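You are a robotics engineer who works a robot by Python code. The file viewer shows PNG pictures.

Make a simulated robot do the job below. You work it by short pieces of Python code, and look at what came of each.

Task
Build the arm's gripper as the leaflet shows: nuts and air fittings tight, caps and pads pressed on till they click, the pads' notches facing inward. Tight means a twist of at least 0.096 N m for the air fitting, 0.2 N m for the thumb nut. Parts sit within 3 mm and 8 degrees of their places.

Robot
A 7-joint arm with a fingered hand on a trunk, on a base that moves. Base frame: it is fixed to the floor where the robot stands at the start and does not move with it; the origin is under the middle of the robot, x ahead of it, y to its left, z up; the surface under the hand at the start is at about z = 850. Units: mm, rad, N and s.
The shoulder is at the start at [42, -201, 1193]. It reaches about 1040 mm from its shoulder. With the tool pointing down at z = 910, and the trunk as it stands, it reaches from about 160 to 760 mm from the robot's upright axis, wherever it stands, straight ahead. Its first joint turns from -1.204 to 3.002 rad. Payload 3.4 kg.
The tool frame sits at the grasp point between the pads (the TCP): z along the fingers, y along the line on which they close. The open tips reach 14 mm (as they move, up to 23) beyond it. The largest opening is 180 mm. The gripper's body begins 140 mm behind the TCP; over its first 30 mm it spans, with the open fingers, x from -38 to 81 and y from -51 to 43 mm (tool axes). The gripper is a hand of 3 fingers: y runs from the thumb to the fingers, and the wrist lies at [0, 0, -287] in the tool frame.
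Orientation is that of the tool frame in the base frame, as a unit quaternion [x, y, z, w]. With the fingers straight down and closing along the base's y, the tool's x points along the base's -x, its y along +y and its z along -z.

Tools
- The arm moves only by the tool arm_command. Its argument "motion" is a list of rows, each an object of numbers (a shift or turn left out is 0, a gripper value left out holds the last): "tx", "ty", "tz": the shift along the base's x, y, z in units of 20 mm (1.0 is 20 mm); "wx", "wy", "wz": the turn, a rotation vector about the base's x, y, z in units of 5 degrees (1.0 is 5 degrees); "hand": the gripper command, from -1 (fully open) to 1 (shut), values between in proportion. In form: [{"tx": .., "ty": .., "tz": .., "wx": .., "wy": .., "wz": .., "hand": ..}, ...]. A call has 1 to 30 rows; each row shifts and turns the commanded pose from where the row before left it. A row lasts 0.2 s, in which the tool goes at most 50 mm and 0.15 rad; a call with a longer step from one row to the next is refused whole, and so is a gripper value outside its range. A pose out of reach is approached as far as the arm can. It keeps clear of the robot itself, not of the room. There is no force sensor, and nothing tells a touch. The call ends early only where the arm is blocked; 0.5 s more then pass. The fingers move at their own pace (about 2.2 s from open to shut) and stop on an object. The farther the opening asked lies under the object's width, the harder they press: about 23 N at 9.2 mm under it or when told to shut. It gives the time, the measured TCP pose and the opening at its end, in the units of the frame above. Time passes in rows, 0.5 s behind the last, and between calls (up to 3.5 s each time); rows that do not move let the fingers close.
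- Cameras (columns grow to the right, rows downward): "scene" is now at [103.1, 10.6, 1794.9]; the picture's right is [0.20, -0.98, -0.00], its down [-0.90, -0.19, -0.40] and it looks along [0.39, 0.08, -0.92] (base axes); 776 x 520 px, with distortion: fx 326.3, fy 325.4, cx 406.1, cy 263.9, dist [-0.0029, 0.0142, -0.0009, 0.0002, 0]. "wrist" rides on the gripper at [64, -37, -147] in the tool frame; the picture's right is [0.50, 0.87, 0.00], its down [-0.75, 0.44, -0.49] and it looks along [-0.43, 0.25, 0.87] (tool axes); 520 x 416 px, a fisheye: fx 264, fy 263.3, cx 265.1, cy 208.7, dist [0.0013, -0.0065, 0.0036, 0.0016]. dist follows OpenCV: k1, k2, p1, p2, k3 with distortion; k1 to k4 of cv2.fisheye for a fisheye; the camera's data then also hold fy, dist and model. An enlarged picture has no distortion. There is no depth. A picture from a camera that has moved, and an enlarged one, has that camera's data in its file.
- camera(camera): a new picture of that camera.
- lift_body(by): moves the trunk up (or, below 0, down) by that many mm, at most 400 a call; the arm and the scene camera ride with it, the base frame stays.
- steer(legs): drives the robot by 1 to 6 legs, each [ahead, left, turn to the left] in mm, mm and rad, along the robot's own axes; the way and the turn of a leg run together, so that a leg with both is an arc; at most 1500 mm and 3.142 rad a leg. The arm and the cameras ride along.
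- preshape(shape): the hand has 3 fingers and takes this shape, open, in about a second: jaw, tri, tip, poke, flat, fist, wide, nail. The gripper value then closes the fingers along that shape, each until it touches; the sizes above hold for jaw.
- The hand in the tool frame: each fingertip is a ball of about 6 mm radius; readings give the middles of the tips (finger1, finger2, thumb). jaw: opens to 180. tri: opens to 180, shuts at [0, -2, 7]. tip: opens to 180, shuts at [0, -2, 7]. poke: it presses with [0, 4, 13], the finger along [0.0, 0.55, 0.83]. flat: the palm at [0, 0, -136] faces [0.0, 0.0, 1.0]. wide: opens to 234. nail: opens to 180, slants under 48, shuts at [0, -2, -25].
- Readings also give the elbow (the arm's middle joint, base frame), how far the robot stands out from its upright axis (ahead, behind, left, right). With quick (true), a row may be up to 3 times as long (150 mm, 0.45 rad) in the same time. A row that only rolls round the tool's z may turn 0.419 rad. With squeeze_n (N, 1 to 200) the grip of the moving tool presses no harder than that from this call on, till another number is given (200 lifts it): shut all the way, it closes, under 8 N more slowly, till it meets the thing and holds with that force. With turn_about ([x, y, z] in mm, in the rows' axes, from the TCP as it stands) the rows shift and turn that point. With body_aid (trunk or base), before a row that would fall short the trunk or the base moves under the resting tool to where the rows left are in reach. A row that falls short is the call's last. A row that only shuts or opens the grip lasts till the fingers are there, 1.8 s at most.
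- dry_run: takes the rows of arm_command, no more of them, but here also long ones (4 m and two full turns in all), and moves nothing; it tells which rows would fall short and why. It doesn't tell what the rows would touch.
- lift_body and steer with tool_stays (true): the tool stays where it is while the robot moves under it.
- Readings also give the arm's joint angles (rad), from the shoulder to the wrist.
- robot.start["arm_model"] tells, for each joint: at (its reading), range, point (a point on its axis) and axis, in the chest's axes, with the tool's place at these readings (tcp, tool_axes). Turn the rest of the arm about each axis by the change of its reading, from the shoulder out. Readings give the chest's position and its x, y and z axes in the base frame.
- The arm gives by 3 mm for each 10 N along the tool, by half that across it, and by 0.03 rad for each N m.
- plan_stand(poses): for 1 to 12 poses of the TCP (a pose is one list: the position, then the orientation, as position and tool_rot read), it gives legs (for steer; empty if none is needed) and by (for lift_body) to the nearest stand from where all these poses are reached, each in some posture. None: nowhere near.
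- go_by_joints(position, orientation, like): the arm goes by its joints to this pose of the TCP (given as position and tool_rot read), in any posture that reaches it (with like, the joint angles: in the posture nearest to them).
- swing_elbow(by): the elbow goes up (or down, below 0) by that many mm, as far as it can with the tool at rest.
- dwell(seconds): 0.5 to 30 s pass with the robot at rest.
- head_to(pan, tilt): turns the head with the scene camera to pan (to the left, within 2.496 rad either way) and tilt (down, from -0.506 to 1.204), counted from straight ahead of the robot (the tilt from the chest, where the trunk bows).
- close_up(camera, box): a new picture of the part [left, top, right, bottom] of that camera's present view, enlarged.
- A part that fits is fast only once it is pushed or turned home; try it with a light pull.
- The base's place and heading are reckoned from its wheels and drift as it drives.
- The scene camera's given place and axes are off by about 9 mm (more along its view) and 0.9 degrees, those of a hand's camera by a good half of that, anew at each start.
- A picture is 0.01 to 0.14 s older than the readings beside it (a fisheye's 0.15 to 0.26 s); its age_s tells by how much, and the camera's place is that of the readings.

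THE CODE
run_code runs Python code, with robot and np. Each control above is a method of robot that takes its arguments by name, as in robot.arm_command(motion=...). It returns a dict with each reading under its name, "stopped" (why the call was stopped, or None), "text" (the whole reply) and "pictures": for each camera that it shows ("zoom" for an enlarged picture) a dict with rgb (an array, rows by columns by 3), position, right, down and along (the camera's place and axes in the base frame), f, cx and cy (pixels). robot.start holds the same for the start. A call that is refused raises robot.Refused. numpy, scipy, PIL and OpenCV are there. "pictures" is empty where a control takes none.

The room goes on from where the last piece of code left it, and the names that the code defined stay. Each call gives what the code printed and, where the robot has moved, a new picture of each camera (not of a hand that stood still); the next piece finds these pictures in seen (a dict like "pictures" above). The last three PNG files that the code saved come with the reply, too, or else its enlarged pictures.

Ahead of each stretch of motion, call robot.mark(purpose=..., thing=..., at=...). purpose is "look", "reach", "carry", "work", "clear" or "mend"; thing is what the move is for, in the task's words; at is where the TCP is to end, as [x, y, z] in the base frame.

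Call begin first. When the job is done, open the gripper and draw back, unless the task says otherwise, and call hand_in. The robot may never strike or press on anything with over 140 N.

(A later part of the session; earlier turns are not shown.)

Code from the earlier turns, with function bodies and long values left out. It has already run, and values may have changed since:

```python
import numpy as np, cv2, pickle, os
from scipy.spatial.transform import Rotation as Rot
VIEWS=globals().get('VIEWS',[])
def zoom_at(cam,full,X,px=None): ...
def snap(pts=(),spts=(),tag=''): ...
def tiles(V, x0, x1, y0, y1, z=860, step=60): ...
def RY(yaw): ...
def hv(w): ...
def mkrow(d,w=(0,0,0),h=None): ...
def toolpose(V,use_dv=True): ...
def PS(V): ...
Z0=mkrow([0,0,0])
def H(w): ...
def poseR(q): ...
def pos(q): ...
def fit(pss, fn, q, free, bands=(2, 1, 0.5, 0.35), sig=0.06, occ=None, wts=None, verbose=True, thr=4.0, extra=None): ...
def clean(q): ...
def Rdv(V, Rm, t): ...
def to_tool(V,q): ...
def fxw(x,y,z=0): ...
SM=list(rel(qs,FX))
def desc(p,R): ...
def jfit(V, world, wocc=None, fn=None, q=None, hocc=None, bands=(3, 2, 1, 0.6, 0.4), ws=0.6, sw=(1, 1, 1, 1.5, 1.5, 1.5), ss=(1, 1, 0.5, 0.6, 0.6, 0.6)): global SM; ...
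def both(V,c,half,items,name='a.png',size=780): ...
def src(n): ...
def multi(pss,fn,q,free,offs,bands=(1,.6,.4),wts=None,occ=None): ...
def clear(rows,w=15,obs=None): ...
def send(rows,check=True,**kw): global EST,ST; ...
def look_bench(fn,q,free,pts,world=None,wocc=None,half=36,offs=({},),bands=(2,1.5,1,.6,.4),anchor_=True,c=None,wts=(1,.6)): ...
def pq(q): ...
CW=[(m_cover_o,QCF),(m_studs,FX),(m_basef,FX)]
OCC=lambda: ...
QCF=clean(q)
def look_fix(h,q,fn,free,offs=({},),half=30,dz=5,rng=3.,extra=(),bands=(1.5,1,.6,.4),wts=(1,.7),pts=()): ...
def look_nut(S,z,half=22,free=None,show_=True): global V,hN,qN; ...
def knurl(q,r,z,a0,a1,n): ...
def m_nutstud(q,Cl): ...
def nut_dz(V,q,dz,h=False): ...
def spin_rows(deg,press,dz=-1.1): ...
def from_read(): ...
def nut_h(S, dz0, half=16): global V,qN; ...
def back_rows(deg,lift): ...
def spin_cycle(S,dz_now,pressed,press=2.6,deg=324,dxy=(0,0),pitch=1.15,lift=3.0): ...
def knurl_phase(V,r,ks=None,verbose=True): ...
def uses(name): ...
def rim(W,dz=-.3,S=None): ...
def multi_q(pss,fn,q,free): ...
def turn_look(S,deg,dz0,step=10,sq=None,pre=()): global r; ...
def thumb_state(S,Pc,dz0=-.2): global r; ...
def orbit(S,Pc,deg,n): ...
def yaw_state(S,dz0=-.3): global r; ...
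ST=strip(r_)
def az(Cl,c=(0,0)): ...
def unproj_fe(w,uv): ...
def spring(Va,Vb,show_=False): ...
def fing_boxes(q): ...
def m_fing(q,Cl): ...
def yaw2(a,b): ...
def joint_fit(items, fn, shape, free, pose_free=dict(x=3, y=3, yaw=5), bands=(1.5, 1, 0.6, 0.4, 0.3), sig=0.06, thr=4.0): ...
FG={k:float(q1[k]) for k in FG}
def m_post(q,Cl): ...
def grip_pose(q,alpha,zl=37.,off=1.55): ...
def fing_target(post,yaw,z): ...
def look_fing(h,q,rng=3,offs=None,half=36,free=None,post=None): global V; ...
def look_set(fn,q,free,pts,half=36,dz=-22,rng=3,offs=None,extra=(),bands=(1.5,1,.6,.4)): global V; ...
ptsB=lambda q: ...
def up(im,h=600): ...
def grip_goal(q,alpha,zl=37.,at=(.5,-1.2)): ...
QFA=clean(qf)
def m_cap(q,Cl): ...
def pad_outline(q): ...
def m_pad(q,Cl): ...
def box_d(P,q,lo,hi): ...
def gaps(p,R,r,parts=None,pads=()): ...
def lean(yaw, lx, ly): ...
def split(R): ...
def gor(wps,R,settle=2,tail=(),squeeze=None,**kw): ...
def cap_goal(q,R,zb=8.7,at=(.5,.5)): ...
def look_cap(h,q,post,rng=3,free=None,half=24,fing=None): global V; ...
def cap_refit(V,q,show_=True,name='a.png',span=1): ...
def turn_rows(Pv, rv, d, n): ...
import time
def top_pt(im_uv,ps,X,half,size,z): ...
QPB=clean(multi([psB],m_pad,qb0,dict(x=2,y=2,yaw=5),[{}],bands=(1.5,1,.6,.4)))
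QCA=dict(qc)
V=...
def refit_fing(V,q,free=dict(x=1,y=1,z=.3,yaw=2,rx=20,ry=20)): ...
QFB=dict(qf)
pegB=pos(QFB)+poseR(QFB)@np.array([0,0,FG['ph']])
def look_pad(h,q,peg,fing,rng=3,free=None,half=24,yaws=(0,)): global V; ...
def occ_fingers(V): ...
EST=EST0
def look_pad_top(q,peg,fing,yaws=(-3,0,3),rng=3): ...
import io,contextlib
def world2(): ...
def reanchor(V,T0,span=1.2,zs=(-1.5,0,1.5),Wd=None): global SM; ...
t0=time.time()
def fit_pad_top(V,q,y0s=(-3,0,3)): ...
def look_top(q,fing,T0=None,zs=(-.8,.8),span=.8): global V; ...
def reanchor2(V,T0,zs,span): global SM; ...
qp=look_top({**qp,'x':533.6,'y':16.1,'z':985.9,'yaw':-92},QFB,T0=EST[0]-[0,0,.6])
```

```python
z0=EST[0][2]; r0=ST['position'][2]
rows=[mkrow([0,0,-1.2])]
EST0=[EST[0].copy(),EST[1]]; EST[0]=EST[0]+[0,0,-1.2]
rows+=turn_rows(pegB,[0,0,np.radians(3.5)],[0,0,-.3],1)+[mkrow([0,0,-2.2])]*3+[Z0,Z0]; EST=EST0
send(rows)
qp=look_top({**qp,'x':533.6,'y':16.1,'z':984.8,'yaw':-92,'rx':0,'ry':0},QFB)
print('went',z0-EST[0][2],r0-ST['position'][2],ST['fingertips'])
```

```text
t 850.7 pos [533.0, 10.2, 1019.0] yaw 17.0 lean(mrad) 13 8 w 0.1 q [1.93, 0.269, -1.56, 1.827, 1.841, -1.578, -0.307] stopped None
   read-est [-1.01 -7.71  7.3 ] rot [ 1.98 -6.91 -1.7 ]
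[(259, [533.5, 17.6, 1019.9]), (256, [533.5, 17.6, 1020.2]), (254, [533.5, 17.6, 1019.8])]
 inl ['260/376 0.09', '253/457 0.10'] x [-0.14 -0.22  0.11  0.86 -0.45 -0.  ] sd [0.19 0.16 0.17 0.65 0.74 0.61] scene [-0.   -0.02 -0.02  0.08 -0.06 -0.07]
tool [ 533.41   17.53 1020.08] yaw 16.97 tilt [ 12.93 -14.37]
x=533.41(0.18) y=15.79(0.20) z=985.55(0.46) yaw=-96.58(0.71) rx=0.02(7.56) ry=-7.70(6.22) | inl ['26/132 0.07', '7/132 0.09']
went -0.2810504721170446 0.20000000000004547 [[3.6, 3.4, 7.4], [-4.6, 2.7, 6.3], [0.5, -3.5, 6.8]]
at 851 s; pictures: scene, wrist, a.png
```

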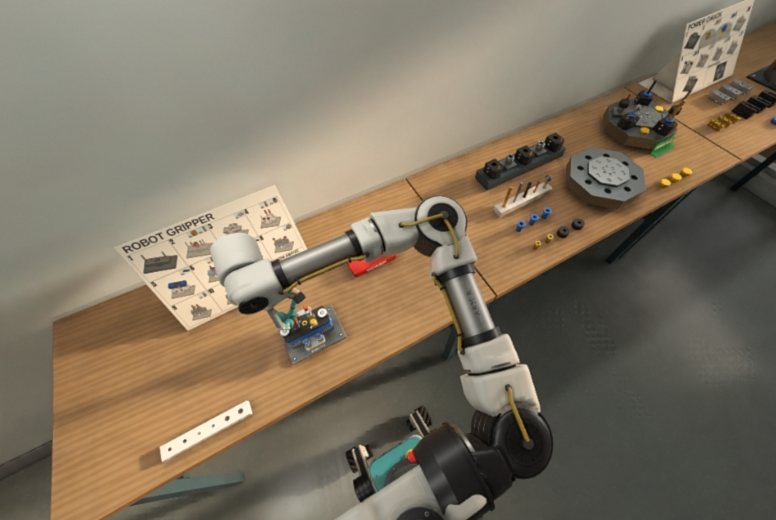

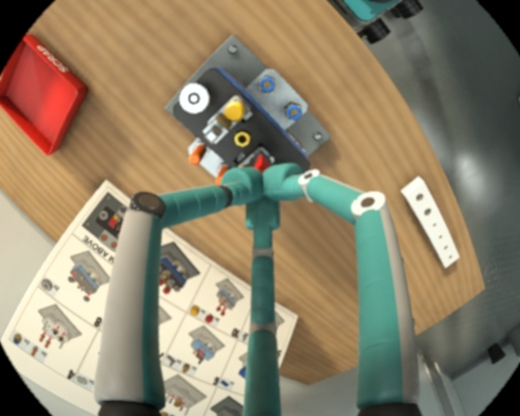

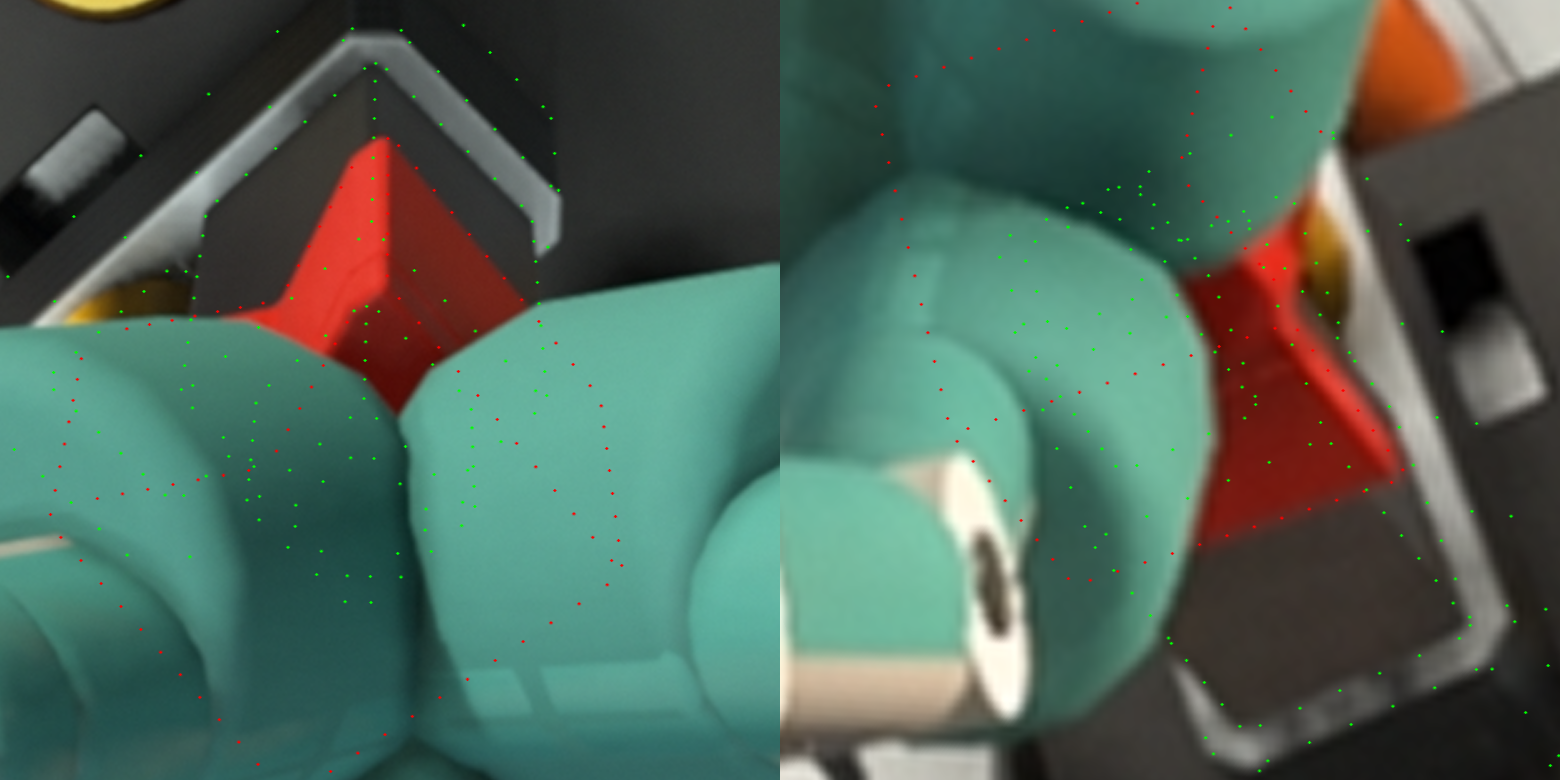

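```python
robot.mark(purpose='work',thing='pad',at=[534,20,1005])
T=EST[0].copy(); Rt=RY(-5.5); Rcmd=Rot.from_rotvec([-.007,.008,0])*EST[1]; rv=(Rt*Rcmd.inv()).as_rotvec()
g,_=grip_goal({**qp,'x':533.6,'y':16.1,'z':985.0,'yaw':-95.},0,zl=20.,at=(.5,-4.2)); print(g)
d=g-T
rows=[mkrow([0,0,5.]),mkrow([0,0,6.2]),mkrow([d[0]*.3,d[1]*.3,0],rv*.33,h=hv(36)),mkrow([d[0]*.4,d[1]*.4,0],rv*.33),mkrow([d[0]*.3,d[1]*.3,0],rv*.34),mkrow([0,0,-4]),mkrow([0,0,-7]),mkrow([0,0,d[2]+8.1-11.2+11]),Z0,Z0]
EST[0]=EST[0]-[0,0,8.1]; EST[1]=Rcmd
send(rows,squeeze_n=7)
qp,hP=look_pad(None,{**qp,'x':533.6,'y':16.1,'z':985.0,'yaw':-94,'rx':0,'ry':0},pegB,QFB,yaws=(-2,2),rng=4,free=dict(x=1,y=1,z=1.5,yaw=4,rx=30,ry=30))
```

```text
[ 534.46   20.24 1005.  ]
t 853.0 pos [533.1, 13.7, 1003.5] yaw -5.3 lean(mrad) 0 0 w 34.6 q [1.944, 0.255, -1.609, 1.822, 1.852, -1.538, 0.075] stopped None
   read-est [-1.36 -6.54 -1.5 ] rot [0.   0.   3.97]
prealign [ 0.5  -0.55 -0.7 ] 2.45
prealign [-0.15  0.2   0.7 ] 2.18
 inl ['122/162 0.07', '169/236 0.10'] x [-0.31  0.05  0.07 -0.49 -0.82 -0.45] sd [0.22 0.3  0.16 1.03 0.94 0.7 ] scene [-0.    0.06 -0.03  0.03 -0.07 -0.08]
tool [ 534.65   19.83 1005.11] yaw -5.38 tilt [ 0.65 -2.71] vs est [ 0.18 -0.41  0.11]
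x=534.06(0.18) y=16.30(0.11) z=984.36(0.44) yaw=-95.47(0.27) rx=9.21(5.60) ry=-15.99(3.55) | inl ['65/132 0.07', '45/132 0.09']
in tool [ 0.31 -3.59 20.75]
pad bottom - peg top [  0.42   0.14 -14.92]
at 853 s; pictures: scene, wrist, a.png
```

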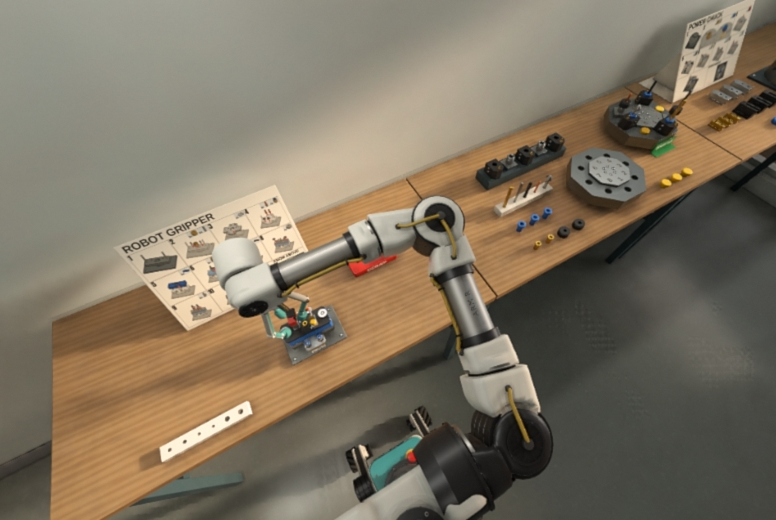

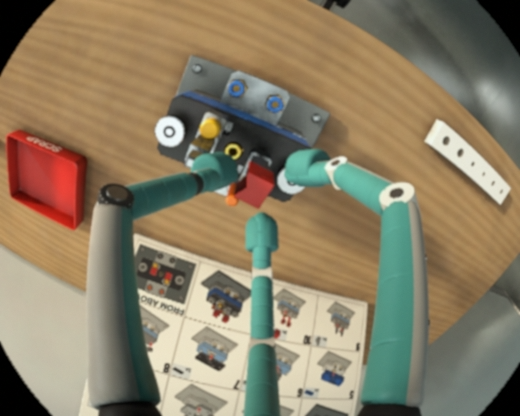

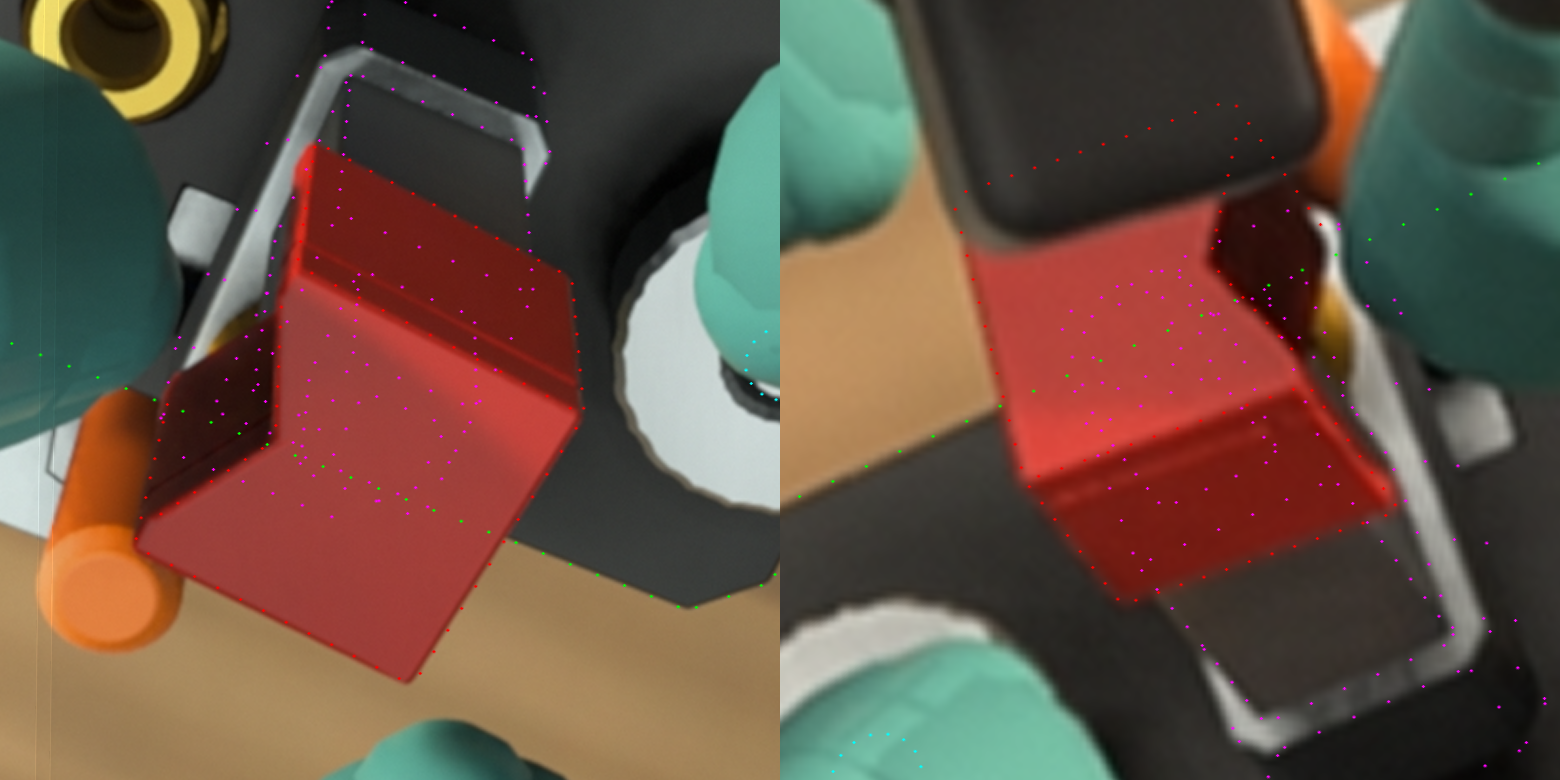

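```python
send([mkrow([0,0,0],h=hv(26)),H(0),Z0,Z0],squeeze_n=7)
qp,hP=look_pad(None,qp,pegB,QFB,yaws=(-2,2),free=dict(x=1,y=1,z=1.5,yaw=4,rx=30,ry=30))
z0=EST[0][2]; r0=ST['position'][2]; print(ST['fingertips'])
send(turn_rows(pegB,[0,0,np.radians(4.5)],[0,0,3.2],3)+[Z0,Z0])
EST[0][2]-=1.2
qp,hP=look_pad(None,qp,pegB,QFB,yaws=(0,4),free=dict(x=1,y=1,z=2.5,yaw=4,rx=30,ry=30),rng=4)
print('rose',EST[0][2]-z0,ST['position'][2]-r0,ST['fingertips'])
```

```text
t 855.0 pos [533.1, 13.6, 1003.3] yaw -5.3 lean(mrad) 0 0 w 20.3 q [1.944, 0.255, -1.611, 1.822, 1.852, -1.538, 0.075] stopped None
   read-est [-1.55 -6.23 -1.81] rot [-0.65  2.71  1.82]
prealign [ 0.2   0.55 -1.4 ] 2.13
 inl ['117/161 0.07', '167/243 0.10'] x [-0.44  0.07  0.26 -0.49 -0.72 -0.4 ] sd [0.22 0.28 0.15 0.99 0.97 0.7 ] scene [ 0.   -0.01 -0.05  0.02 -0.09 -0.07]
tool [ 534.52   20.35 1004.01] yaw -5.39 tilt [ 0.05 -2.37] vs est [-0.12  0.51 -1.1 ]
x=533.62(0.20) y=16.07(0.22) z=984.64(0.50) yaw=-91.44(0.37) rx=7.84(9.78) ry=-25.12(3.67) | inl ['55/132 0.05', '36/132 0.11']
in tool [ 0.55 -4.35 19.37]
pad bottom - peg top [ -0.03  -0.09 -14.64]
[[8.6, 6.4, 6.2], [-10.7, 6.8, 6.0], [-0.4, -17.5, 7.7]]
t 856.1 pos [533.5, 12.9, 1004.9] yaw -0.9 lean(mrad) -4 -2 w 20.0 q [1.937, 0.257, -1.599, 1.82, 1.852, -1.548, 0.0] stopped None
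   read-est [-0.69 -7.5  -2.31] rot [-2.2   6.38 -0.46]
prealign [ 0.85 -0.2  -0.7 ] 2.37
prealign [-0.15 -0.15  0.  ] 1.99
 inl ['99/144 0.08', '171/246 0.09'] x [ 0.36  0.33 -0.55 -0.03 -0.61 -1.14] sd [0.23 0.31 0.15 0.99 0.92 0.87] scene [ 0.05  0.03 -0.02  0.02 -0.05 -0.07]
tool [ 535.39   20.3  1004.8 ] yaw -1.12 tilt [1.7  2.86] vs est [ 1.19 -0.1  -1.21]
x=535.51(0.19) y=15.19(0.22) z=982.58(0.46) yaw=-88.46(0.43) rx=13.69(10.52) ry=-10.14(4.11) | inl ['59/132 0.10', '28/132 0.09']
in tool [-0.29 -5.14 22.21]
pad bottom - peg top [  1.87  -0.96 -16.7 ]
rose 0.7876517799190879 1.6000000000000227 [[9.0, 6.7, 6.3], [-11.3, 5.3, 6.6], [-0.2, -17.7, 6.5]]
at 856 s; pictures: scene, wrist, a.png
```

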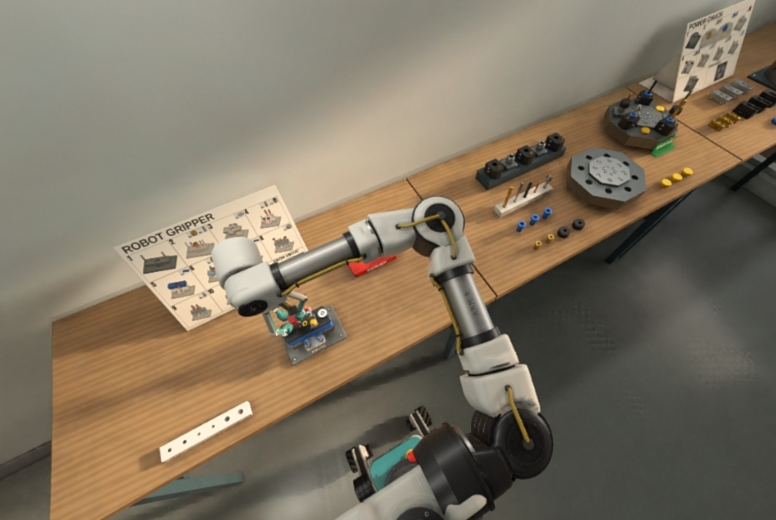

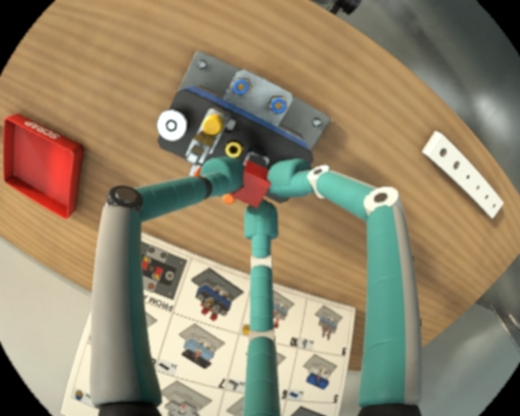

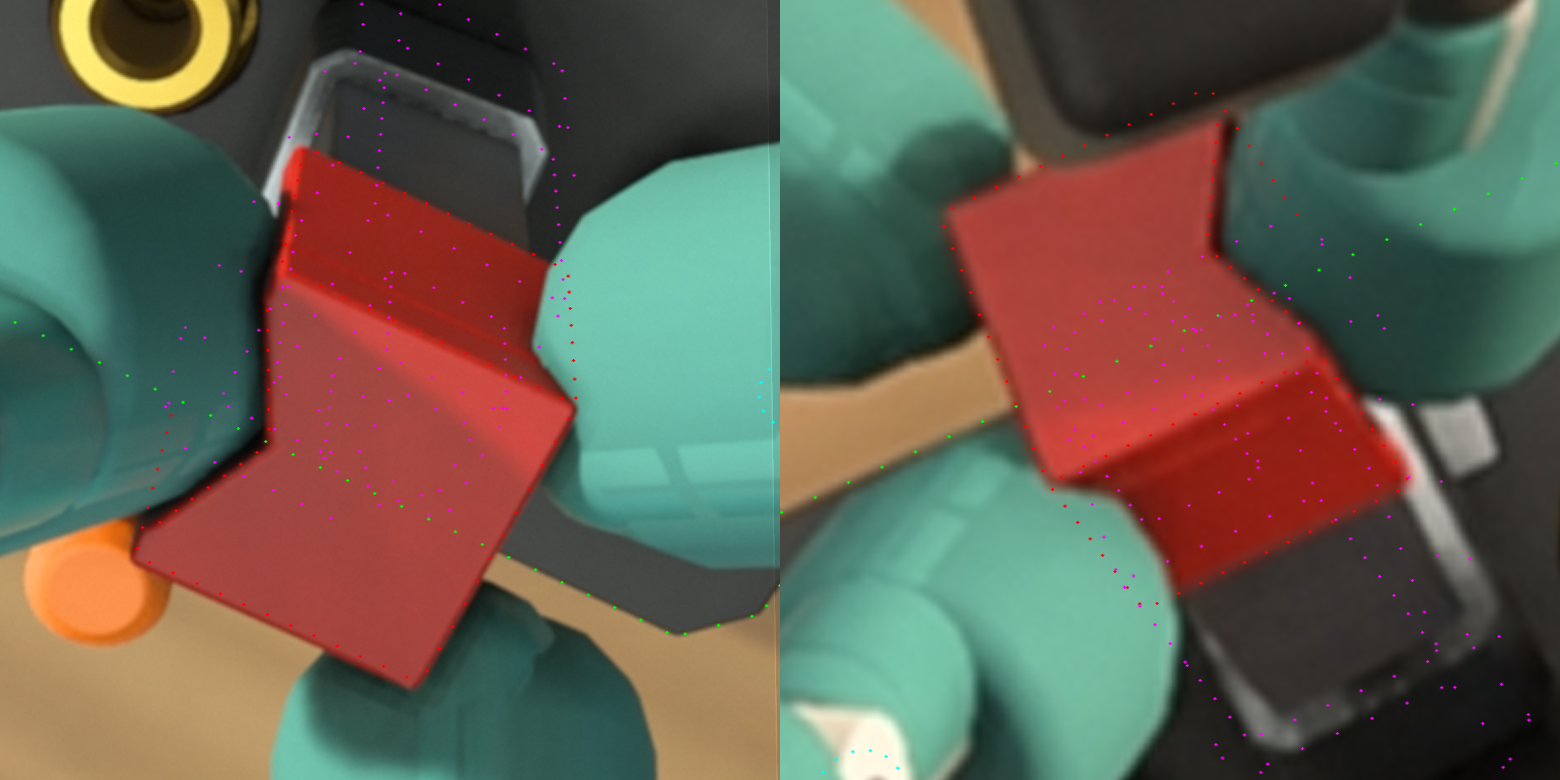

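```python
def fit_fing_yaw(V,q0,yaws=(-6,-3,0,3,6,9)):
    pin=pos(q0)+poseR(q0)@np.array([FG['hx'],0,0]); best=[]
    for dy in yaws:
      for sh in (-.8,0,.8):
        q={**clean(q0),'yaw':q0['yaw']+dy}; o=pin-poseR(q)@np.array([FG['hx'],0,0]); q.update(x=o[0],y=o[1]+sh)
        r=fit([PS(V),V['SS']],m_fing,q,dict(x=1,y=1,z=.5,yaw=3,rx=15,ry=15),bands=(1,.6,.4),wts=[1,.8],verbose=False); best.append((sum(p[1].sum() for p in r['_pts']),clean(r)))
    best.sort(key=lambda a:-a[0])
    for s_,r in best[:3]: print(s_,pq(r))
    return best[0][1]
for Vv in VIEWS[-3:]:
    print(Vv['id']); qf=fit_fing_yaw(Vv,QFB)
both(V,pos(qf)+[0,0,22],24,[(m_fing,qf)])
```

```text
329
90 {'x': 533.77, 'y': 15.99, 'z': 942.78, 'yaw': -0.31, 'rx': 8.43, 'ry': -6.3}
88 {'x': 533.85, 'y': 15.72, 'z': 942.71, 'yaw': -0.5, 'rx': -12.48, 'ry': -8.06}
88 {'x': 533.85, 'y': 15.71, 'z': 942.72, 'yaw': -0.45, 'rx': -12.64, 'ry': -8.19}
330
69 {'x': 533.53, 'y': 14.71, 'z': 942.66, 'yaw': 1.94, 'rx': -20.08, 'ry': 2.03}
62 {'x': 533.49, 'y': 14.82, 'z': 942.65, 'yaw': 3.08, 'rx': -8.26, 'ry': 6.56}
60 {'x': 533.66, 'y': 14.81, 'z': 942.72, 'yaw': 2.95, 'rx': -8.32, 'ry': -4.97}
331
58 {'x': 534.24, 'y': 13.97, 'z': 942.66, 'yaw': 4.24, 'rx': -8.43, 'ry': -10.89}
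50 {'x': 533.98, 'y': 13.94, 'z': 942.74, 'yaw': 8.77, 'rx': -10.02, 'ry': -1.24}
48 {'x': 533.98, 'y': 14.08, 'z': 942.74, 'yaw': 8.61, 'rx': -3.97, 'ry': 0.68}
at 856 s; pictures: a.png
```

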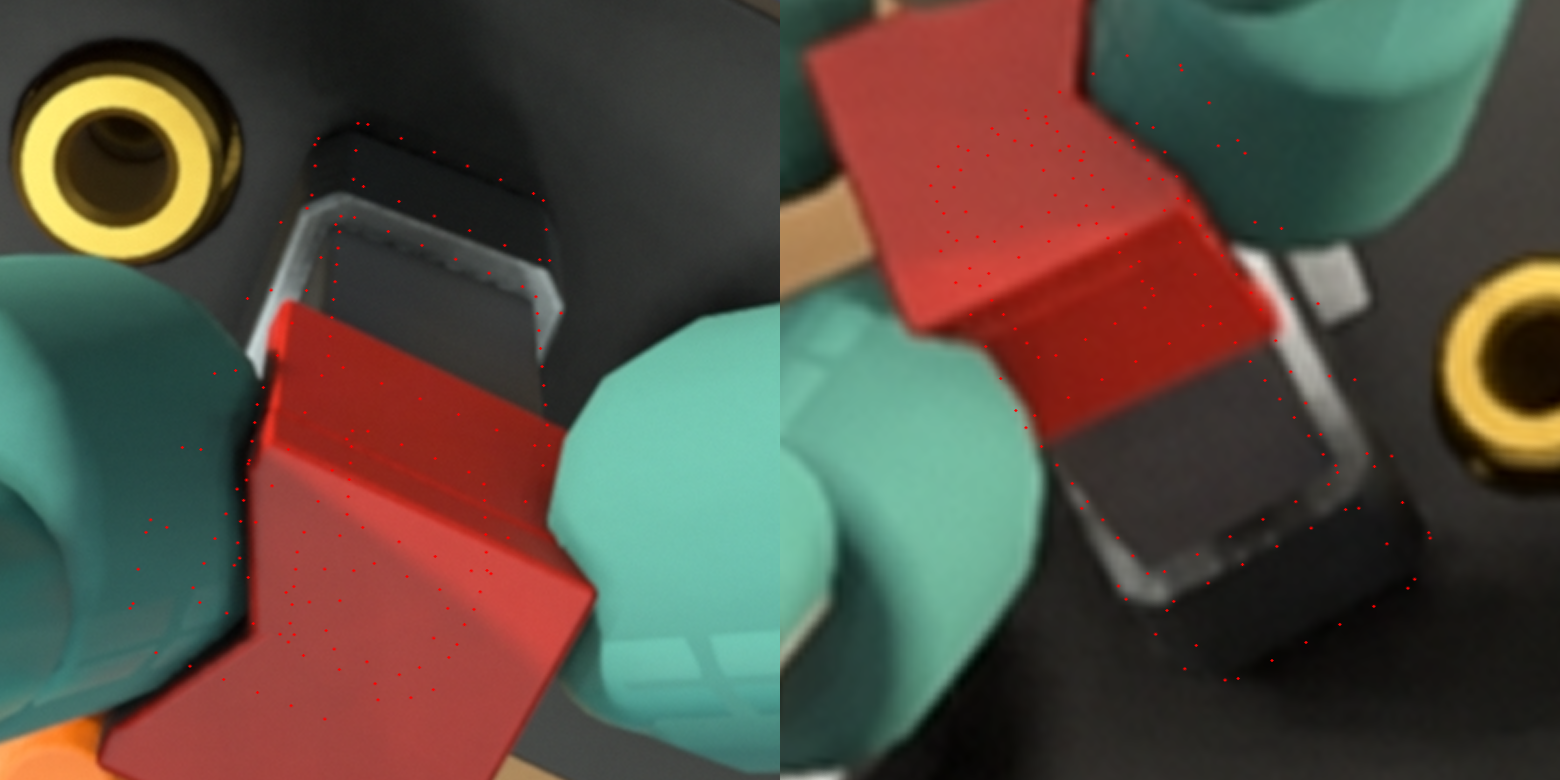

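```python
pinB=pos(QFB)+poseR(QFB)@np.array([FG['hx'],0,0]); print(pinB)
EST[0]=EST[0]+[0,0,2.2]
send(turn_rows(pinB,[0,0,np.radians(-6.5)],[-.4,-.3,-3.0],3)+[Z0,Z0])
qp,hP=look_pad(None,{**qp,'x':533.7,'y':16.,'z':984.6,'yaw':-93.5,'rx':0,'ry':-10},pegB,QFB,yaws=(-2,0,2),free=dict(x=1,y=1,z=.7,yaw=4,rx=30,ry=30),rng=4)
qf=fit_fing_yaw(V,QFB,yaws=(-3,0,3))
```

```text
[549.47  15.77 942.67]
t 857.5 pos [534.2, 13.7, 1003.7] yaw -7.5 lean(mrad) -8 5 w 20.5 q [1.941, 0.253, -1.606, 1.812, 1.857, -1.543, 0.106] stopped None
   read-est [-1.39 -7.86 -0.3 ] rot [2.51 5.07 2.86]
prealign [-0.2  -0.55  0.7 ] 2.65
prealign [-0.15  0.2   0.  ] 2.21
 inl ['138/181 0.09', '178/247 0.09'] x [ 0.59 -0.18 -0.63  0.27  0.91 -0.17] sd [0.25 0.25 0.12 0.8  0.91 0.63] scene [-0.02 -0.01 -0.02  0.03 -0.07 -0.04]
tool [ 535.7    21.07 1004.01] yaw -7.44 tilt [4.9  5.92] vs est [ 0.11 -0.5   0.01]
x=533.50(0.15) y=15.02(0.18) z=984.38(0.39) yaw=-89.94(0.33) rx=-26.43(9.10) ry=-18.56(4.72) | inl ['65/132 0.07', '14/132 0.14']
in tool [ 1.27 -6.36 19.62]
pad bottom - peg top [ -0.14  -1.14 -14.9 ]
53 {'x': 533.75, 'y': 14.36, 'z': 942.72, 'yaw': 4.2, 'rx': -13.0, 'ry': -2.13}
52 {'x': 533.74, 'y': 14.41, 'z': 942.71, 'yaw': 4.17, 'rx': -11.28, 'ry': -1.55}
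41 {'x': 533.24, 'y': 16.58, 'z': 942.68, 'yaw': 0.97, 'rx': -2.73, 'ry': 8.31}
at 858 s; pictures: scene, wrist, a.png
```

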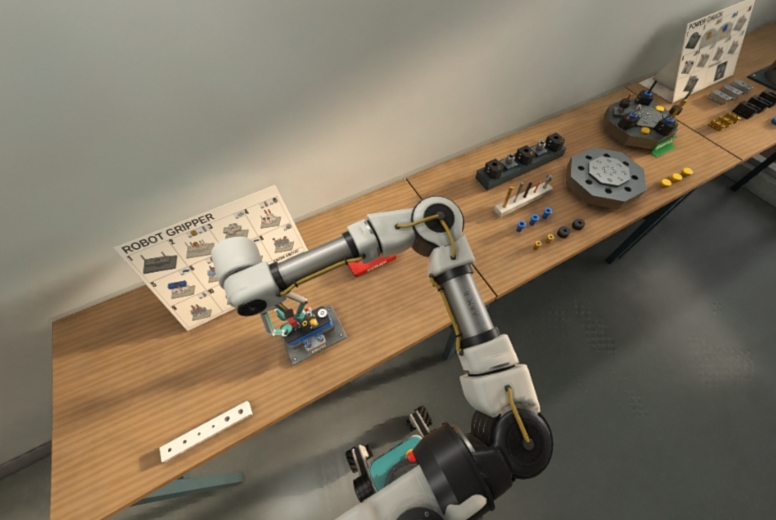

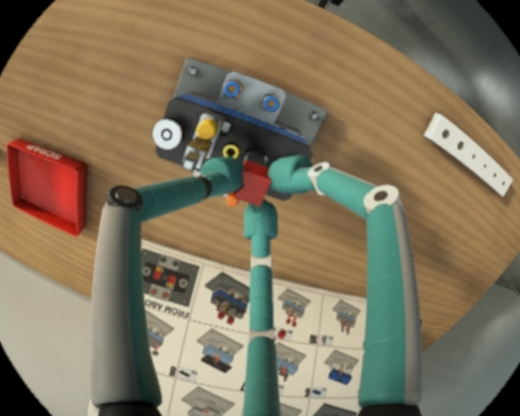

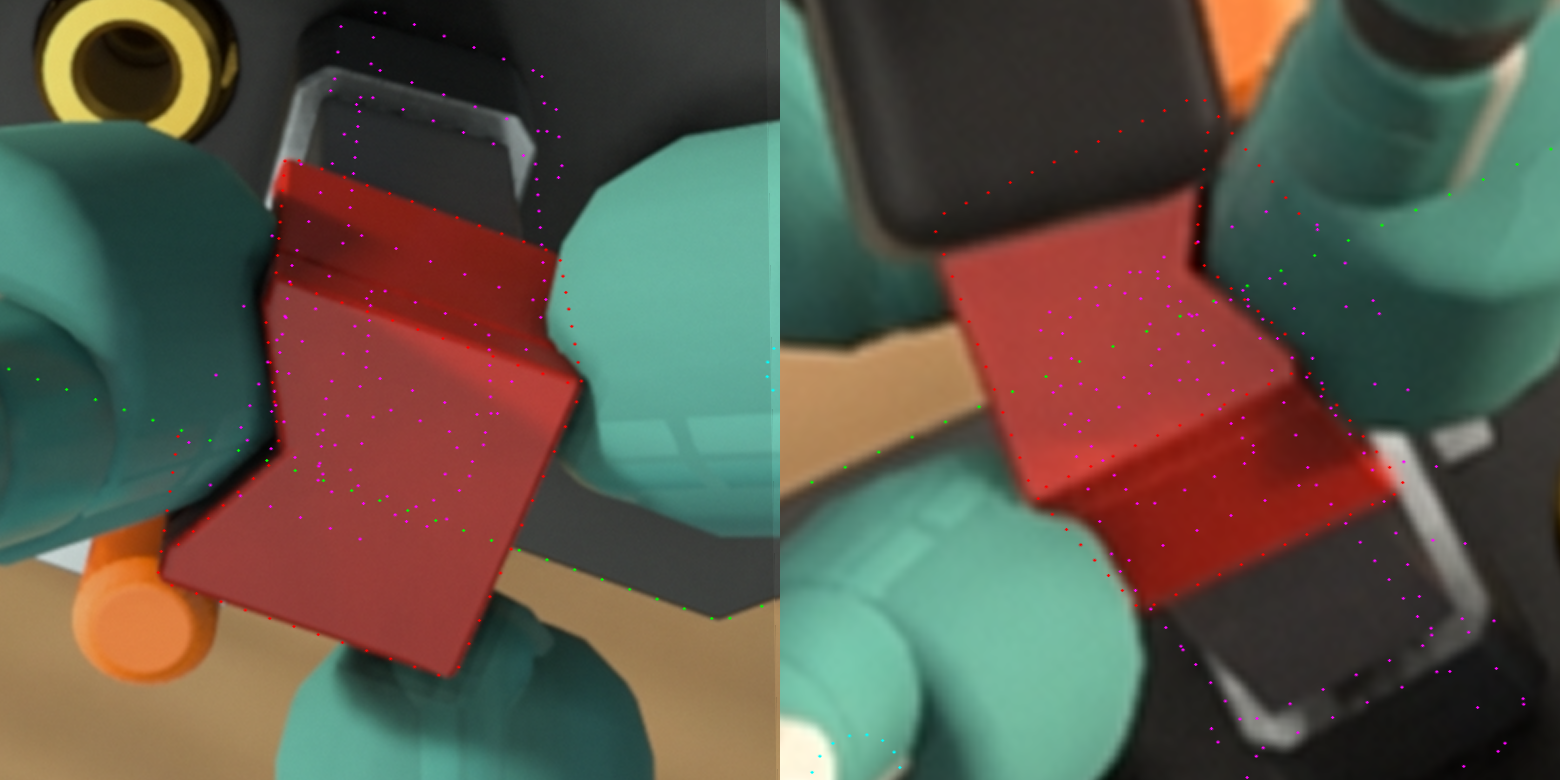

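```python
send(turn_rows(pinB,[0,0,np.radians(-1.5)],[-.4,.9,0],2)+[Z0])
robot.mark(purpose='clear',thing='pad',at=[534,20,1035])
send([mkrow([0,0,0],h=hv(36)),Z0,mkrow([-.5,-1,4]),mkrow([-.5,-1,9]),mkrow([0,0,10]),mkrow([0,0,7]),Z0,Z0])
qp,hP=look_pad(None,{**qp,'x':533.7,'y':15.5,'z':984.6,'yaw':-92.5,'rx':0,'ry':-10},pegB,QFB,yaws=(-2,0,2),free=dict(x=1,y=1,z=.7,yaw=4,rx=30,ry=30),rng=4,half=30)
qf=fit_fing_yaw(V,QFB,yaws=(-3,0,3))
```

```text
t 858.7 pos [533.2, 14.6, 1003.8] yaw -8.9 lean(mrad) -8 5 w 21.3 q [1.95, 0.25, -1.62, 1.812, 1.864, -1.527, 0.133] stopped None
   read-est [-2.24 -7.72 -0.21] rot [-0.44  1.87 -0.13]
t 861.4 pos [531.7, 12.8, 1032.9] yaw -8.8 lean(mrad) -8 5 w 36.6 q [1.981, 0.253, -1.58, 1.794, 1.906, -1.571, 0.122] stopped None
   read-est [-2.74 -7.52 -1.11] rot [-0.43  1.87  1.86]
prealign [-1.6   0.15  0.  ] 2.4
prealign [-0.15  0.2   0.  ] 2.24
 inl ['126/164 0.07', '176/231 0.09'] x [-0.45 -0.17  0.37 -0.1  -1.03 -0.86] sd [0.25 0.29 0.16 0.93 0.97 0.71] scene [-0.01 -0.05 -0.02  0.05 -0.08 -0.09]
tool [ 532.42   20.43 1034.45] yaw -8.98 tilt [4.03 5.44] vs est [-2.02  0.11  0.44]
x=534.20(0.15) y=14.80(0.17) z=984.62(0.36) yaw=-93.04(0.38) rx=-15.53(8.52) ry=4.12(4.45) | inl ['63/132 0.09', '43/132 0.09']
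in tool [-2.93 -5.44 49.8 ]
pad bottom - peg top [  0.55  -1.36 -14.67]
75 {'x': 534.08, 'y': 14.79, 'z': 942.62, 'yaw': 3.06, 'rx': -4.53, 'ry': -3.95}
73 {'x': 534.0, 'y': 14.64, 'z': 942.73, 'yaw': 2.23, 'rx': -3.89, 'ry': -2.41}
67 {'x': 534.03, 'y': 14.63, 'z': 942.68, 'yaw': 1.83, 'rx': -4.69, 'ry': -2.4}
at 861 s; pictures: scene, wrist, a.png
```

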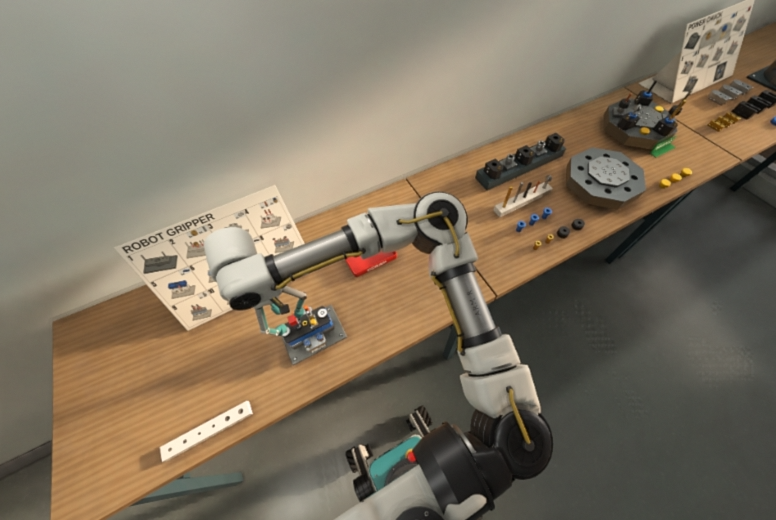

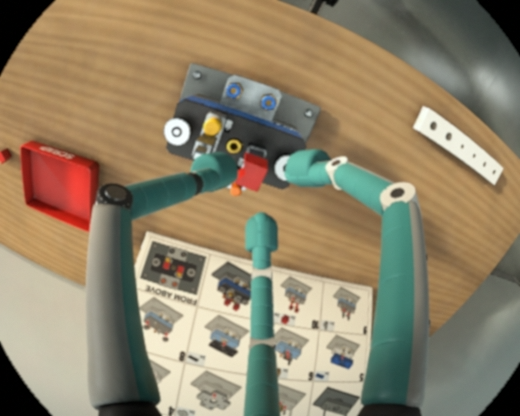

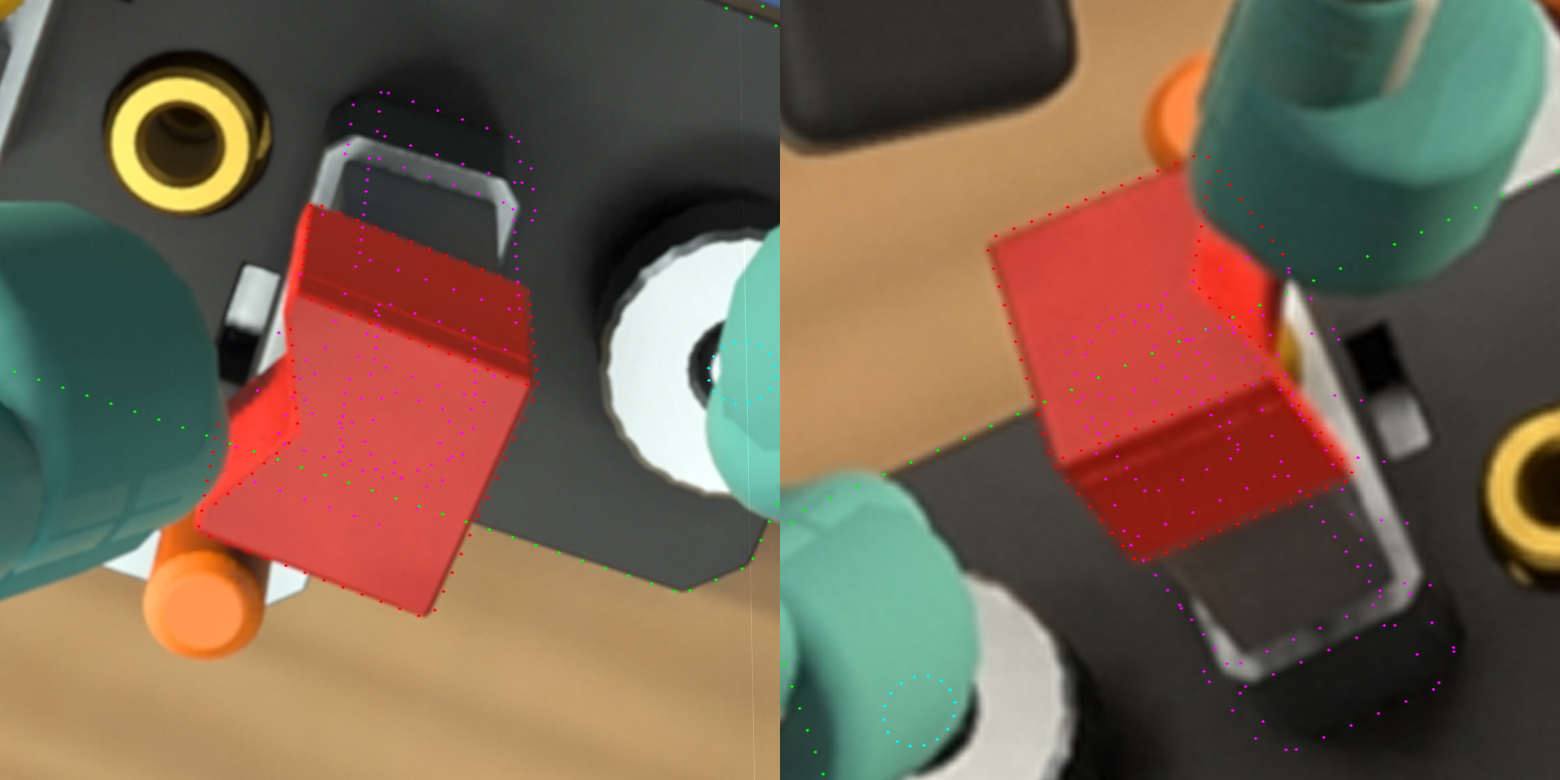

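```python
QFB=dict(qf); QFB.update(x=534.04,y=14.7,yaw=2.4); QPL=dict(qp)
g,y=grip_goal(QPB,180,zl=20.,at=(.5,-3.7)); print(g,y)
robot.mark(purpose='reach',thing='pad',at=[float(a) for a in g])
hov=g+[0,0,24]
rows=gor([[545,-60,1046],[665,-365,975],[hov[0],hov[1],hov[2]+22],hov],RY(y),v=42,acc=12,vend=8,rnd=35,ywin=(0.03,.88),twin=(0,.7),width=40)
print(len(rows)); print(clear(rows,40))
print(robot.dry_run(motion=rows[:30])['text'][:300])
```

```text
[ 694.98 -429.84  870.7 ] -136.5535982046618
23
{'studL': 65, 'nutR': 65, 'pinA': 56, 'pinB': 51, 'sensL': 78, 'sensR': 82, 'fitA': 97, 'fitB': 94, 'cov1': 77, 'cov2': 77, 'cov3': 77, 'bench': 29, 'fbUp': 38, 'fbPeg': 26, 'padA': 167, 'faUp': 37, 'faPeg': 23, 'padB': 8, 'tray': 55}
every row is in reach
fingertips at the last pose, as now bent (base frame): [[718.0, -431.0, 887.0], [688.0, -460.0, 887.0], [678.0, -419.0, 887.0]]
at 861 s; pictures: scene, wrist
```

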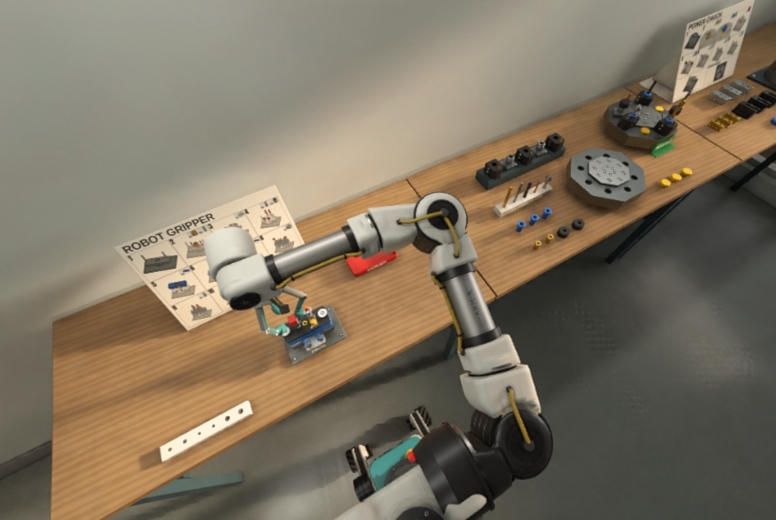

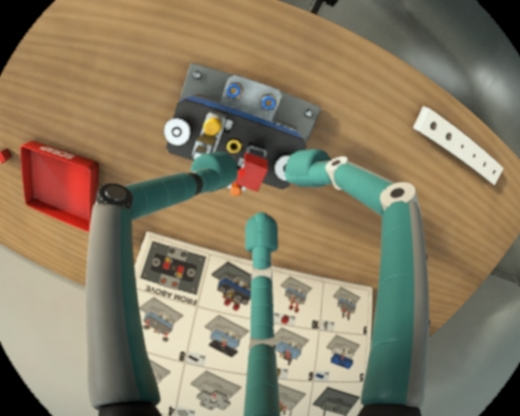

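```python
VL=V
send(rows)
V,QPB=look_bench(m_pad,QPB,dict(x=3,y=3,z=.3,yaw=4),[pos(QPB)+[0,0,10]],anchor_=False,wts=(1,.01),half=30,c=pos(QPB)+[0,0,10],offs=[dict(x=a,y=b) for a in (-4,-2,0,2,4) for b in (-4,-2,0,2,4)])
```

```text
t 866.1 pos [694.6, -437.9, 891.6] yaw -136.5 lean(mrad) -6 -0 w 40.4 q [1.871, 0.815, -1.936, 1.412, 1.751, -1.403, 1.36] stopped None
   read-est [-0.38 -8.06 -3.1 ] rot [-0.36  6.31  1.62]
tool [ 694.98 -429.84  894.7 ] yaw -136.39 tilt [-2.26  6.68] vs est [0. 0. 0.]
x=691.76(0.05) y=-427.68(0.11) z=850.59(0.27) yaw=-46.47(0.29) | inl ['80/132 0.07', '11/132 0.09']
in tool [-0.56 -3.65 44.13]
at 866 s; pictures: scene, wrist, a.png
```

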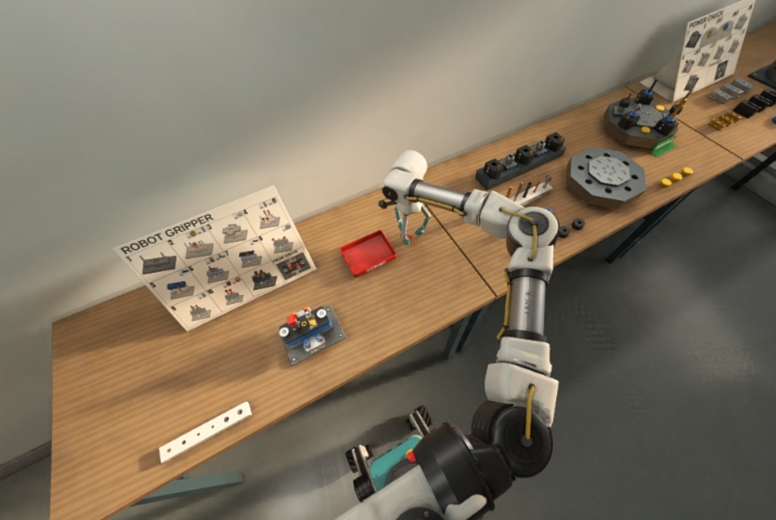

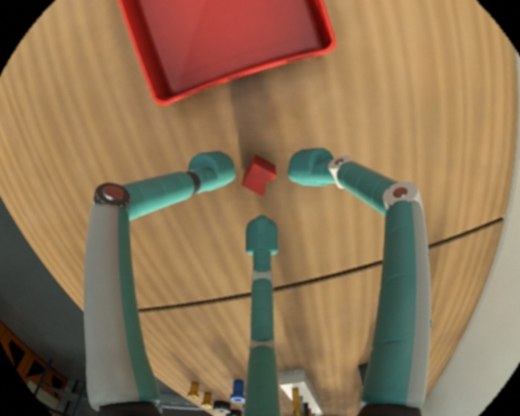

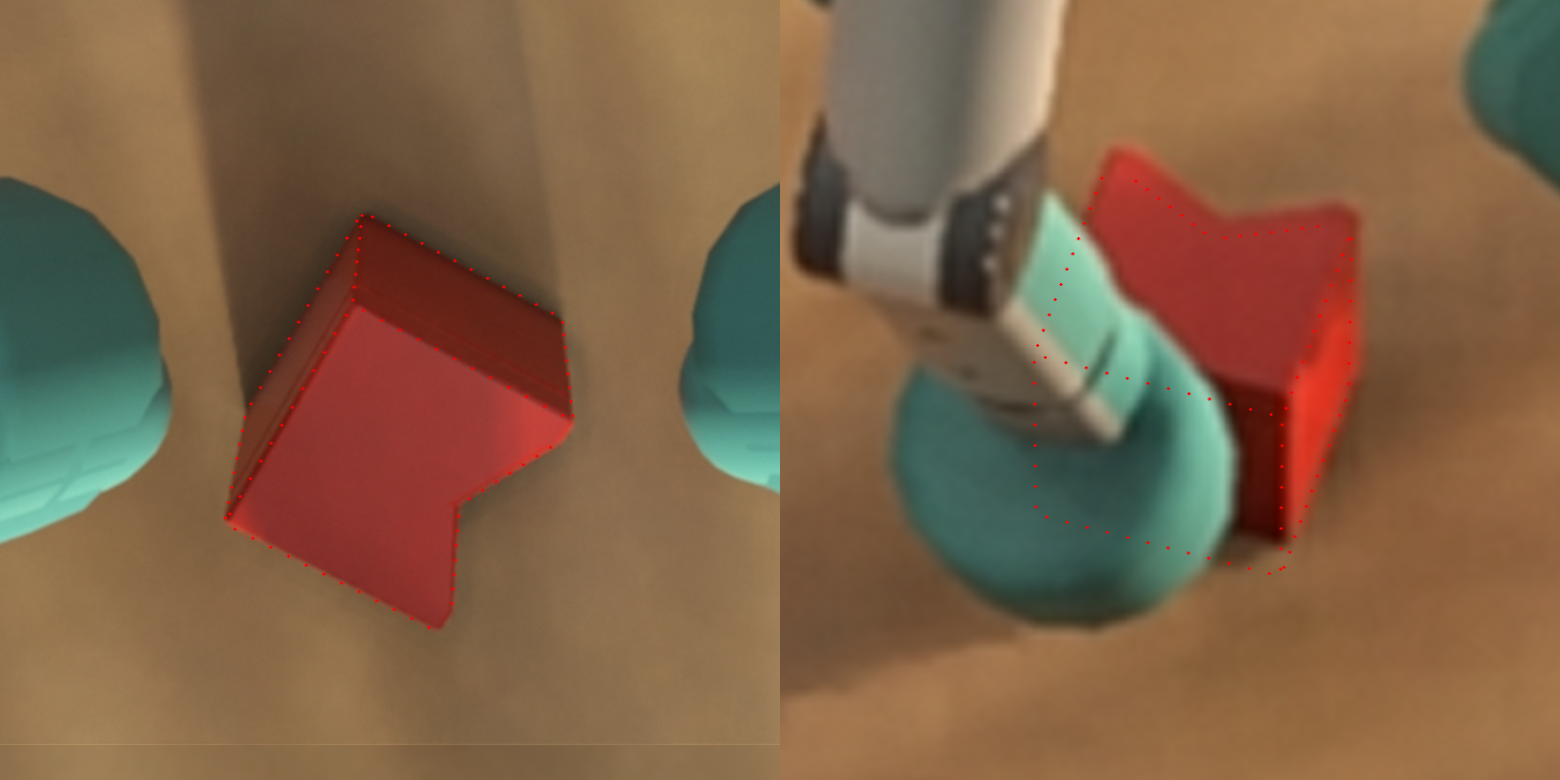

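```python
r=clean(fit([PS(V)],m_pad,QPB,dict(x=3,y=3,z=3,yaw=3),bands=(.6,.4,.3))); print(to_tool(V,r)[0])
C=PS(V)[0]['position']; p0=pos(QPB); z=(r['z']+852.7)/2; p=C+(p0-C)*(z-C[2])/(p0[2]-C[2]); QPB.update(x=p[0],y=p[1],z=z); print(to_tool(V,QPB)[0])
g,y=grip_goal(QPB,180,zl=20.,at=(.5,-3.7)); d=g-EST[0]; rv=(RY(y)*EST[1].inv()).as_rotvec(); print(d,rv)
send([mkrow([d[0]*.6,d[1]*.6,d[2]*.4],rv*.6),mkrow([d[0]*.4,d[1]*.4,d[2]*.38],rv*.4),mkrow([0,0,d[2]*.22]),Z0,Z0])
V,QPB=look_bench(m_pad,QPB,dict(x=2,y=2,z=2,yaw=3),[pos(QPB)+[0,0,10]],anchor_=False,wts=(1,.01),half=30,c=pos(QPB)+[0,0,10],offs=[dict(x=a,y=b) for a in (-1.5,0,1.5) for b in (-1.5,0,1.5)])
print(ST['fingertips'])
```

```text
x=691.72(0.07) y=-428.17(0.18) z=849.44(0.47) yaw=-46.85(0.30) | inl ['83/132 0.07']
[-0.92 -3.32 45.28]
[-0.39 -3.73 43.64]
[ -0.96  -0.69 -23.63] [ 0.   -0.01 -0.  ]
t 867.2 pos [692.8, -437.6, 869.5] yaw -136.4 lean(mrad) -4 9 w 40.4 q [1.834, 0.826, -1.934, 1.419, 1.733, -1.367, 1.361] stopped None
   read-est [-1.22 -7.07 -1.57] rot [9.29 3.71 0.86]
tool [ 694.02 -430.53  871.07] yaw -136.39 tilt [6.6  0.77] vs est [0. 0. 0.]
x=692.41(0.07) y=-427.64(0.16) z=850.58(0.37) yaw=-46.62(0.31) | inl ['91/132 0.09', '10/132 0.07']
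in tool [ 0.75 -3.09 20.51]
[[22.1, 13.3, 6.7], [-22.8, 12.8, 7.6], [0.4, -26.2, 7.0]]
at 867 s; pictures: scene, wrist, a.png
```

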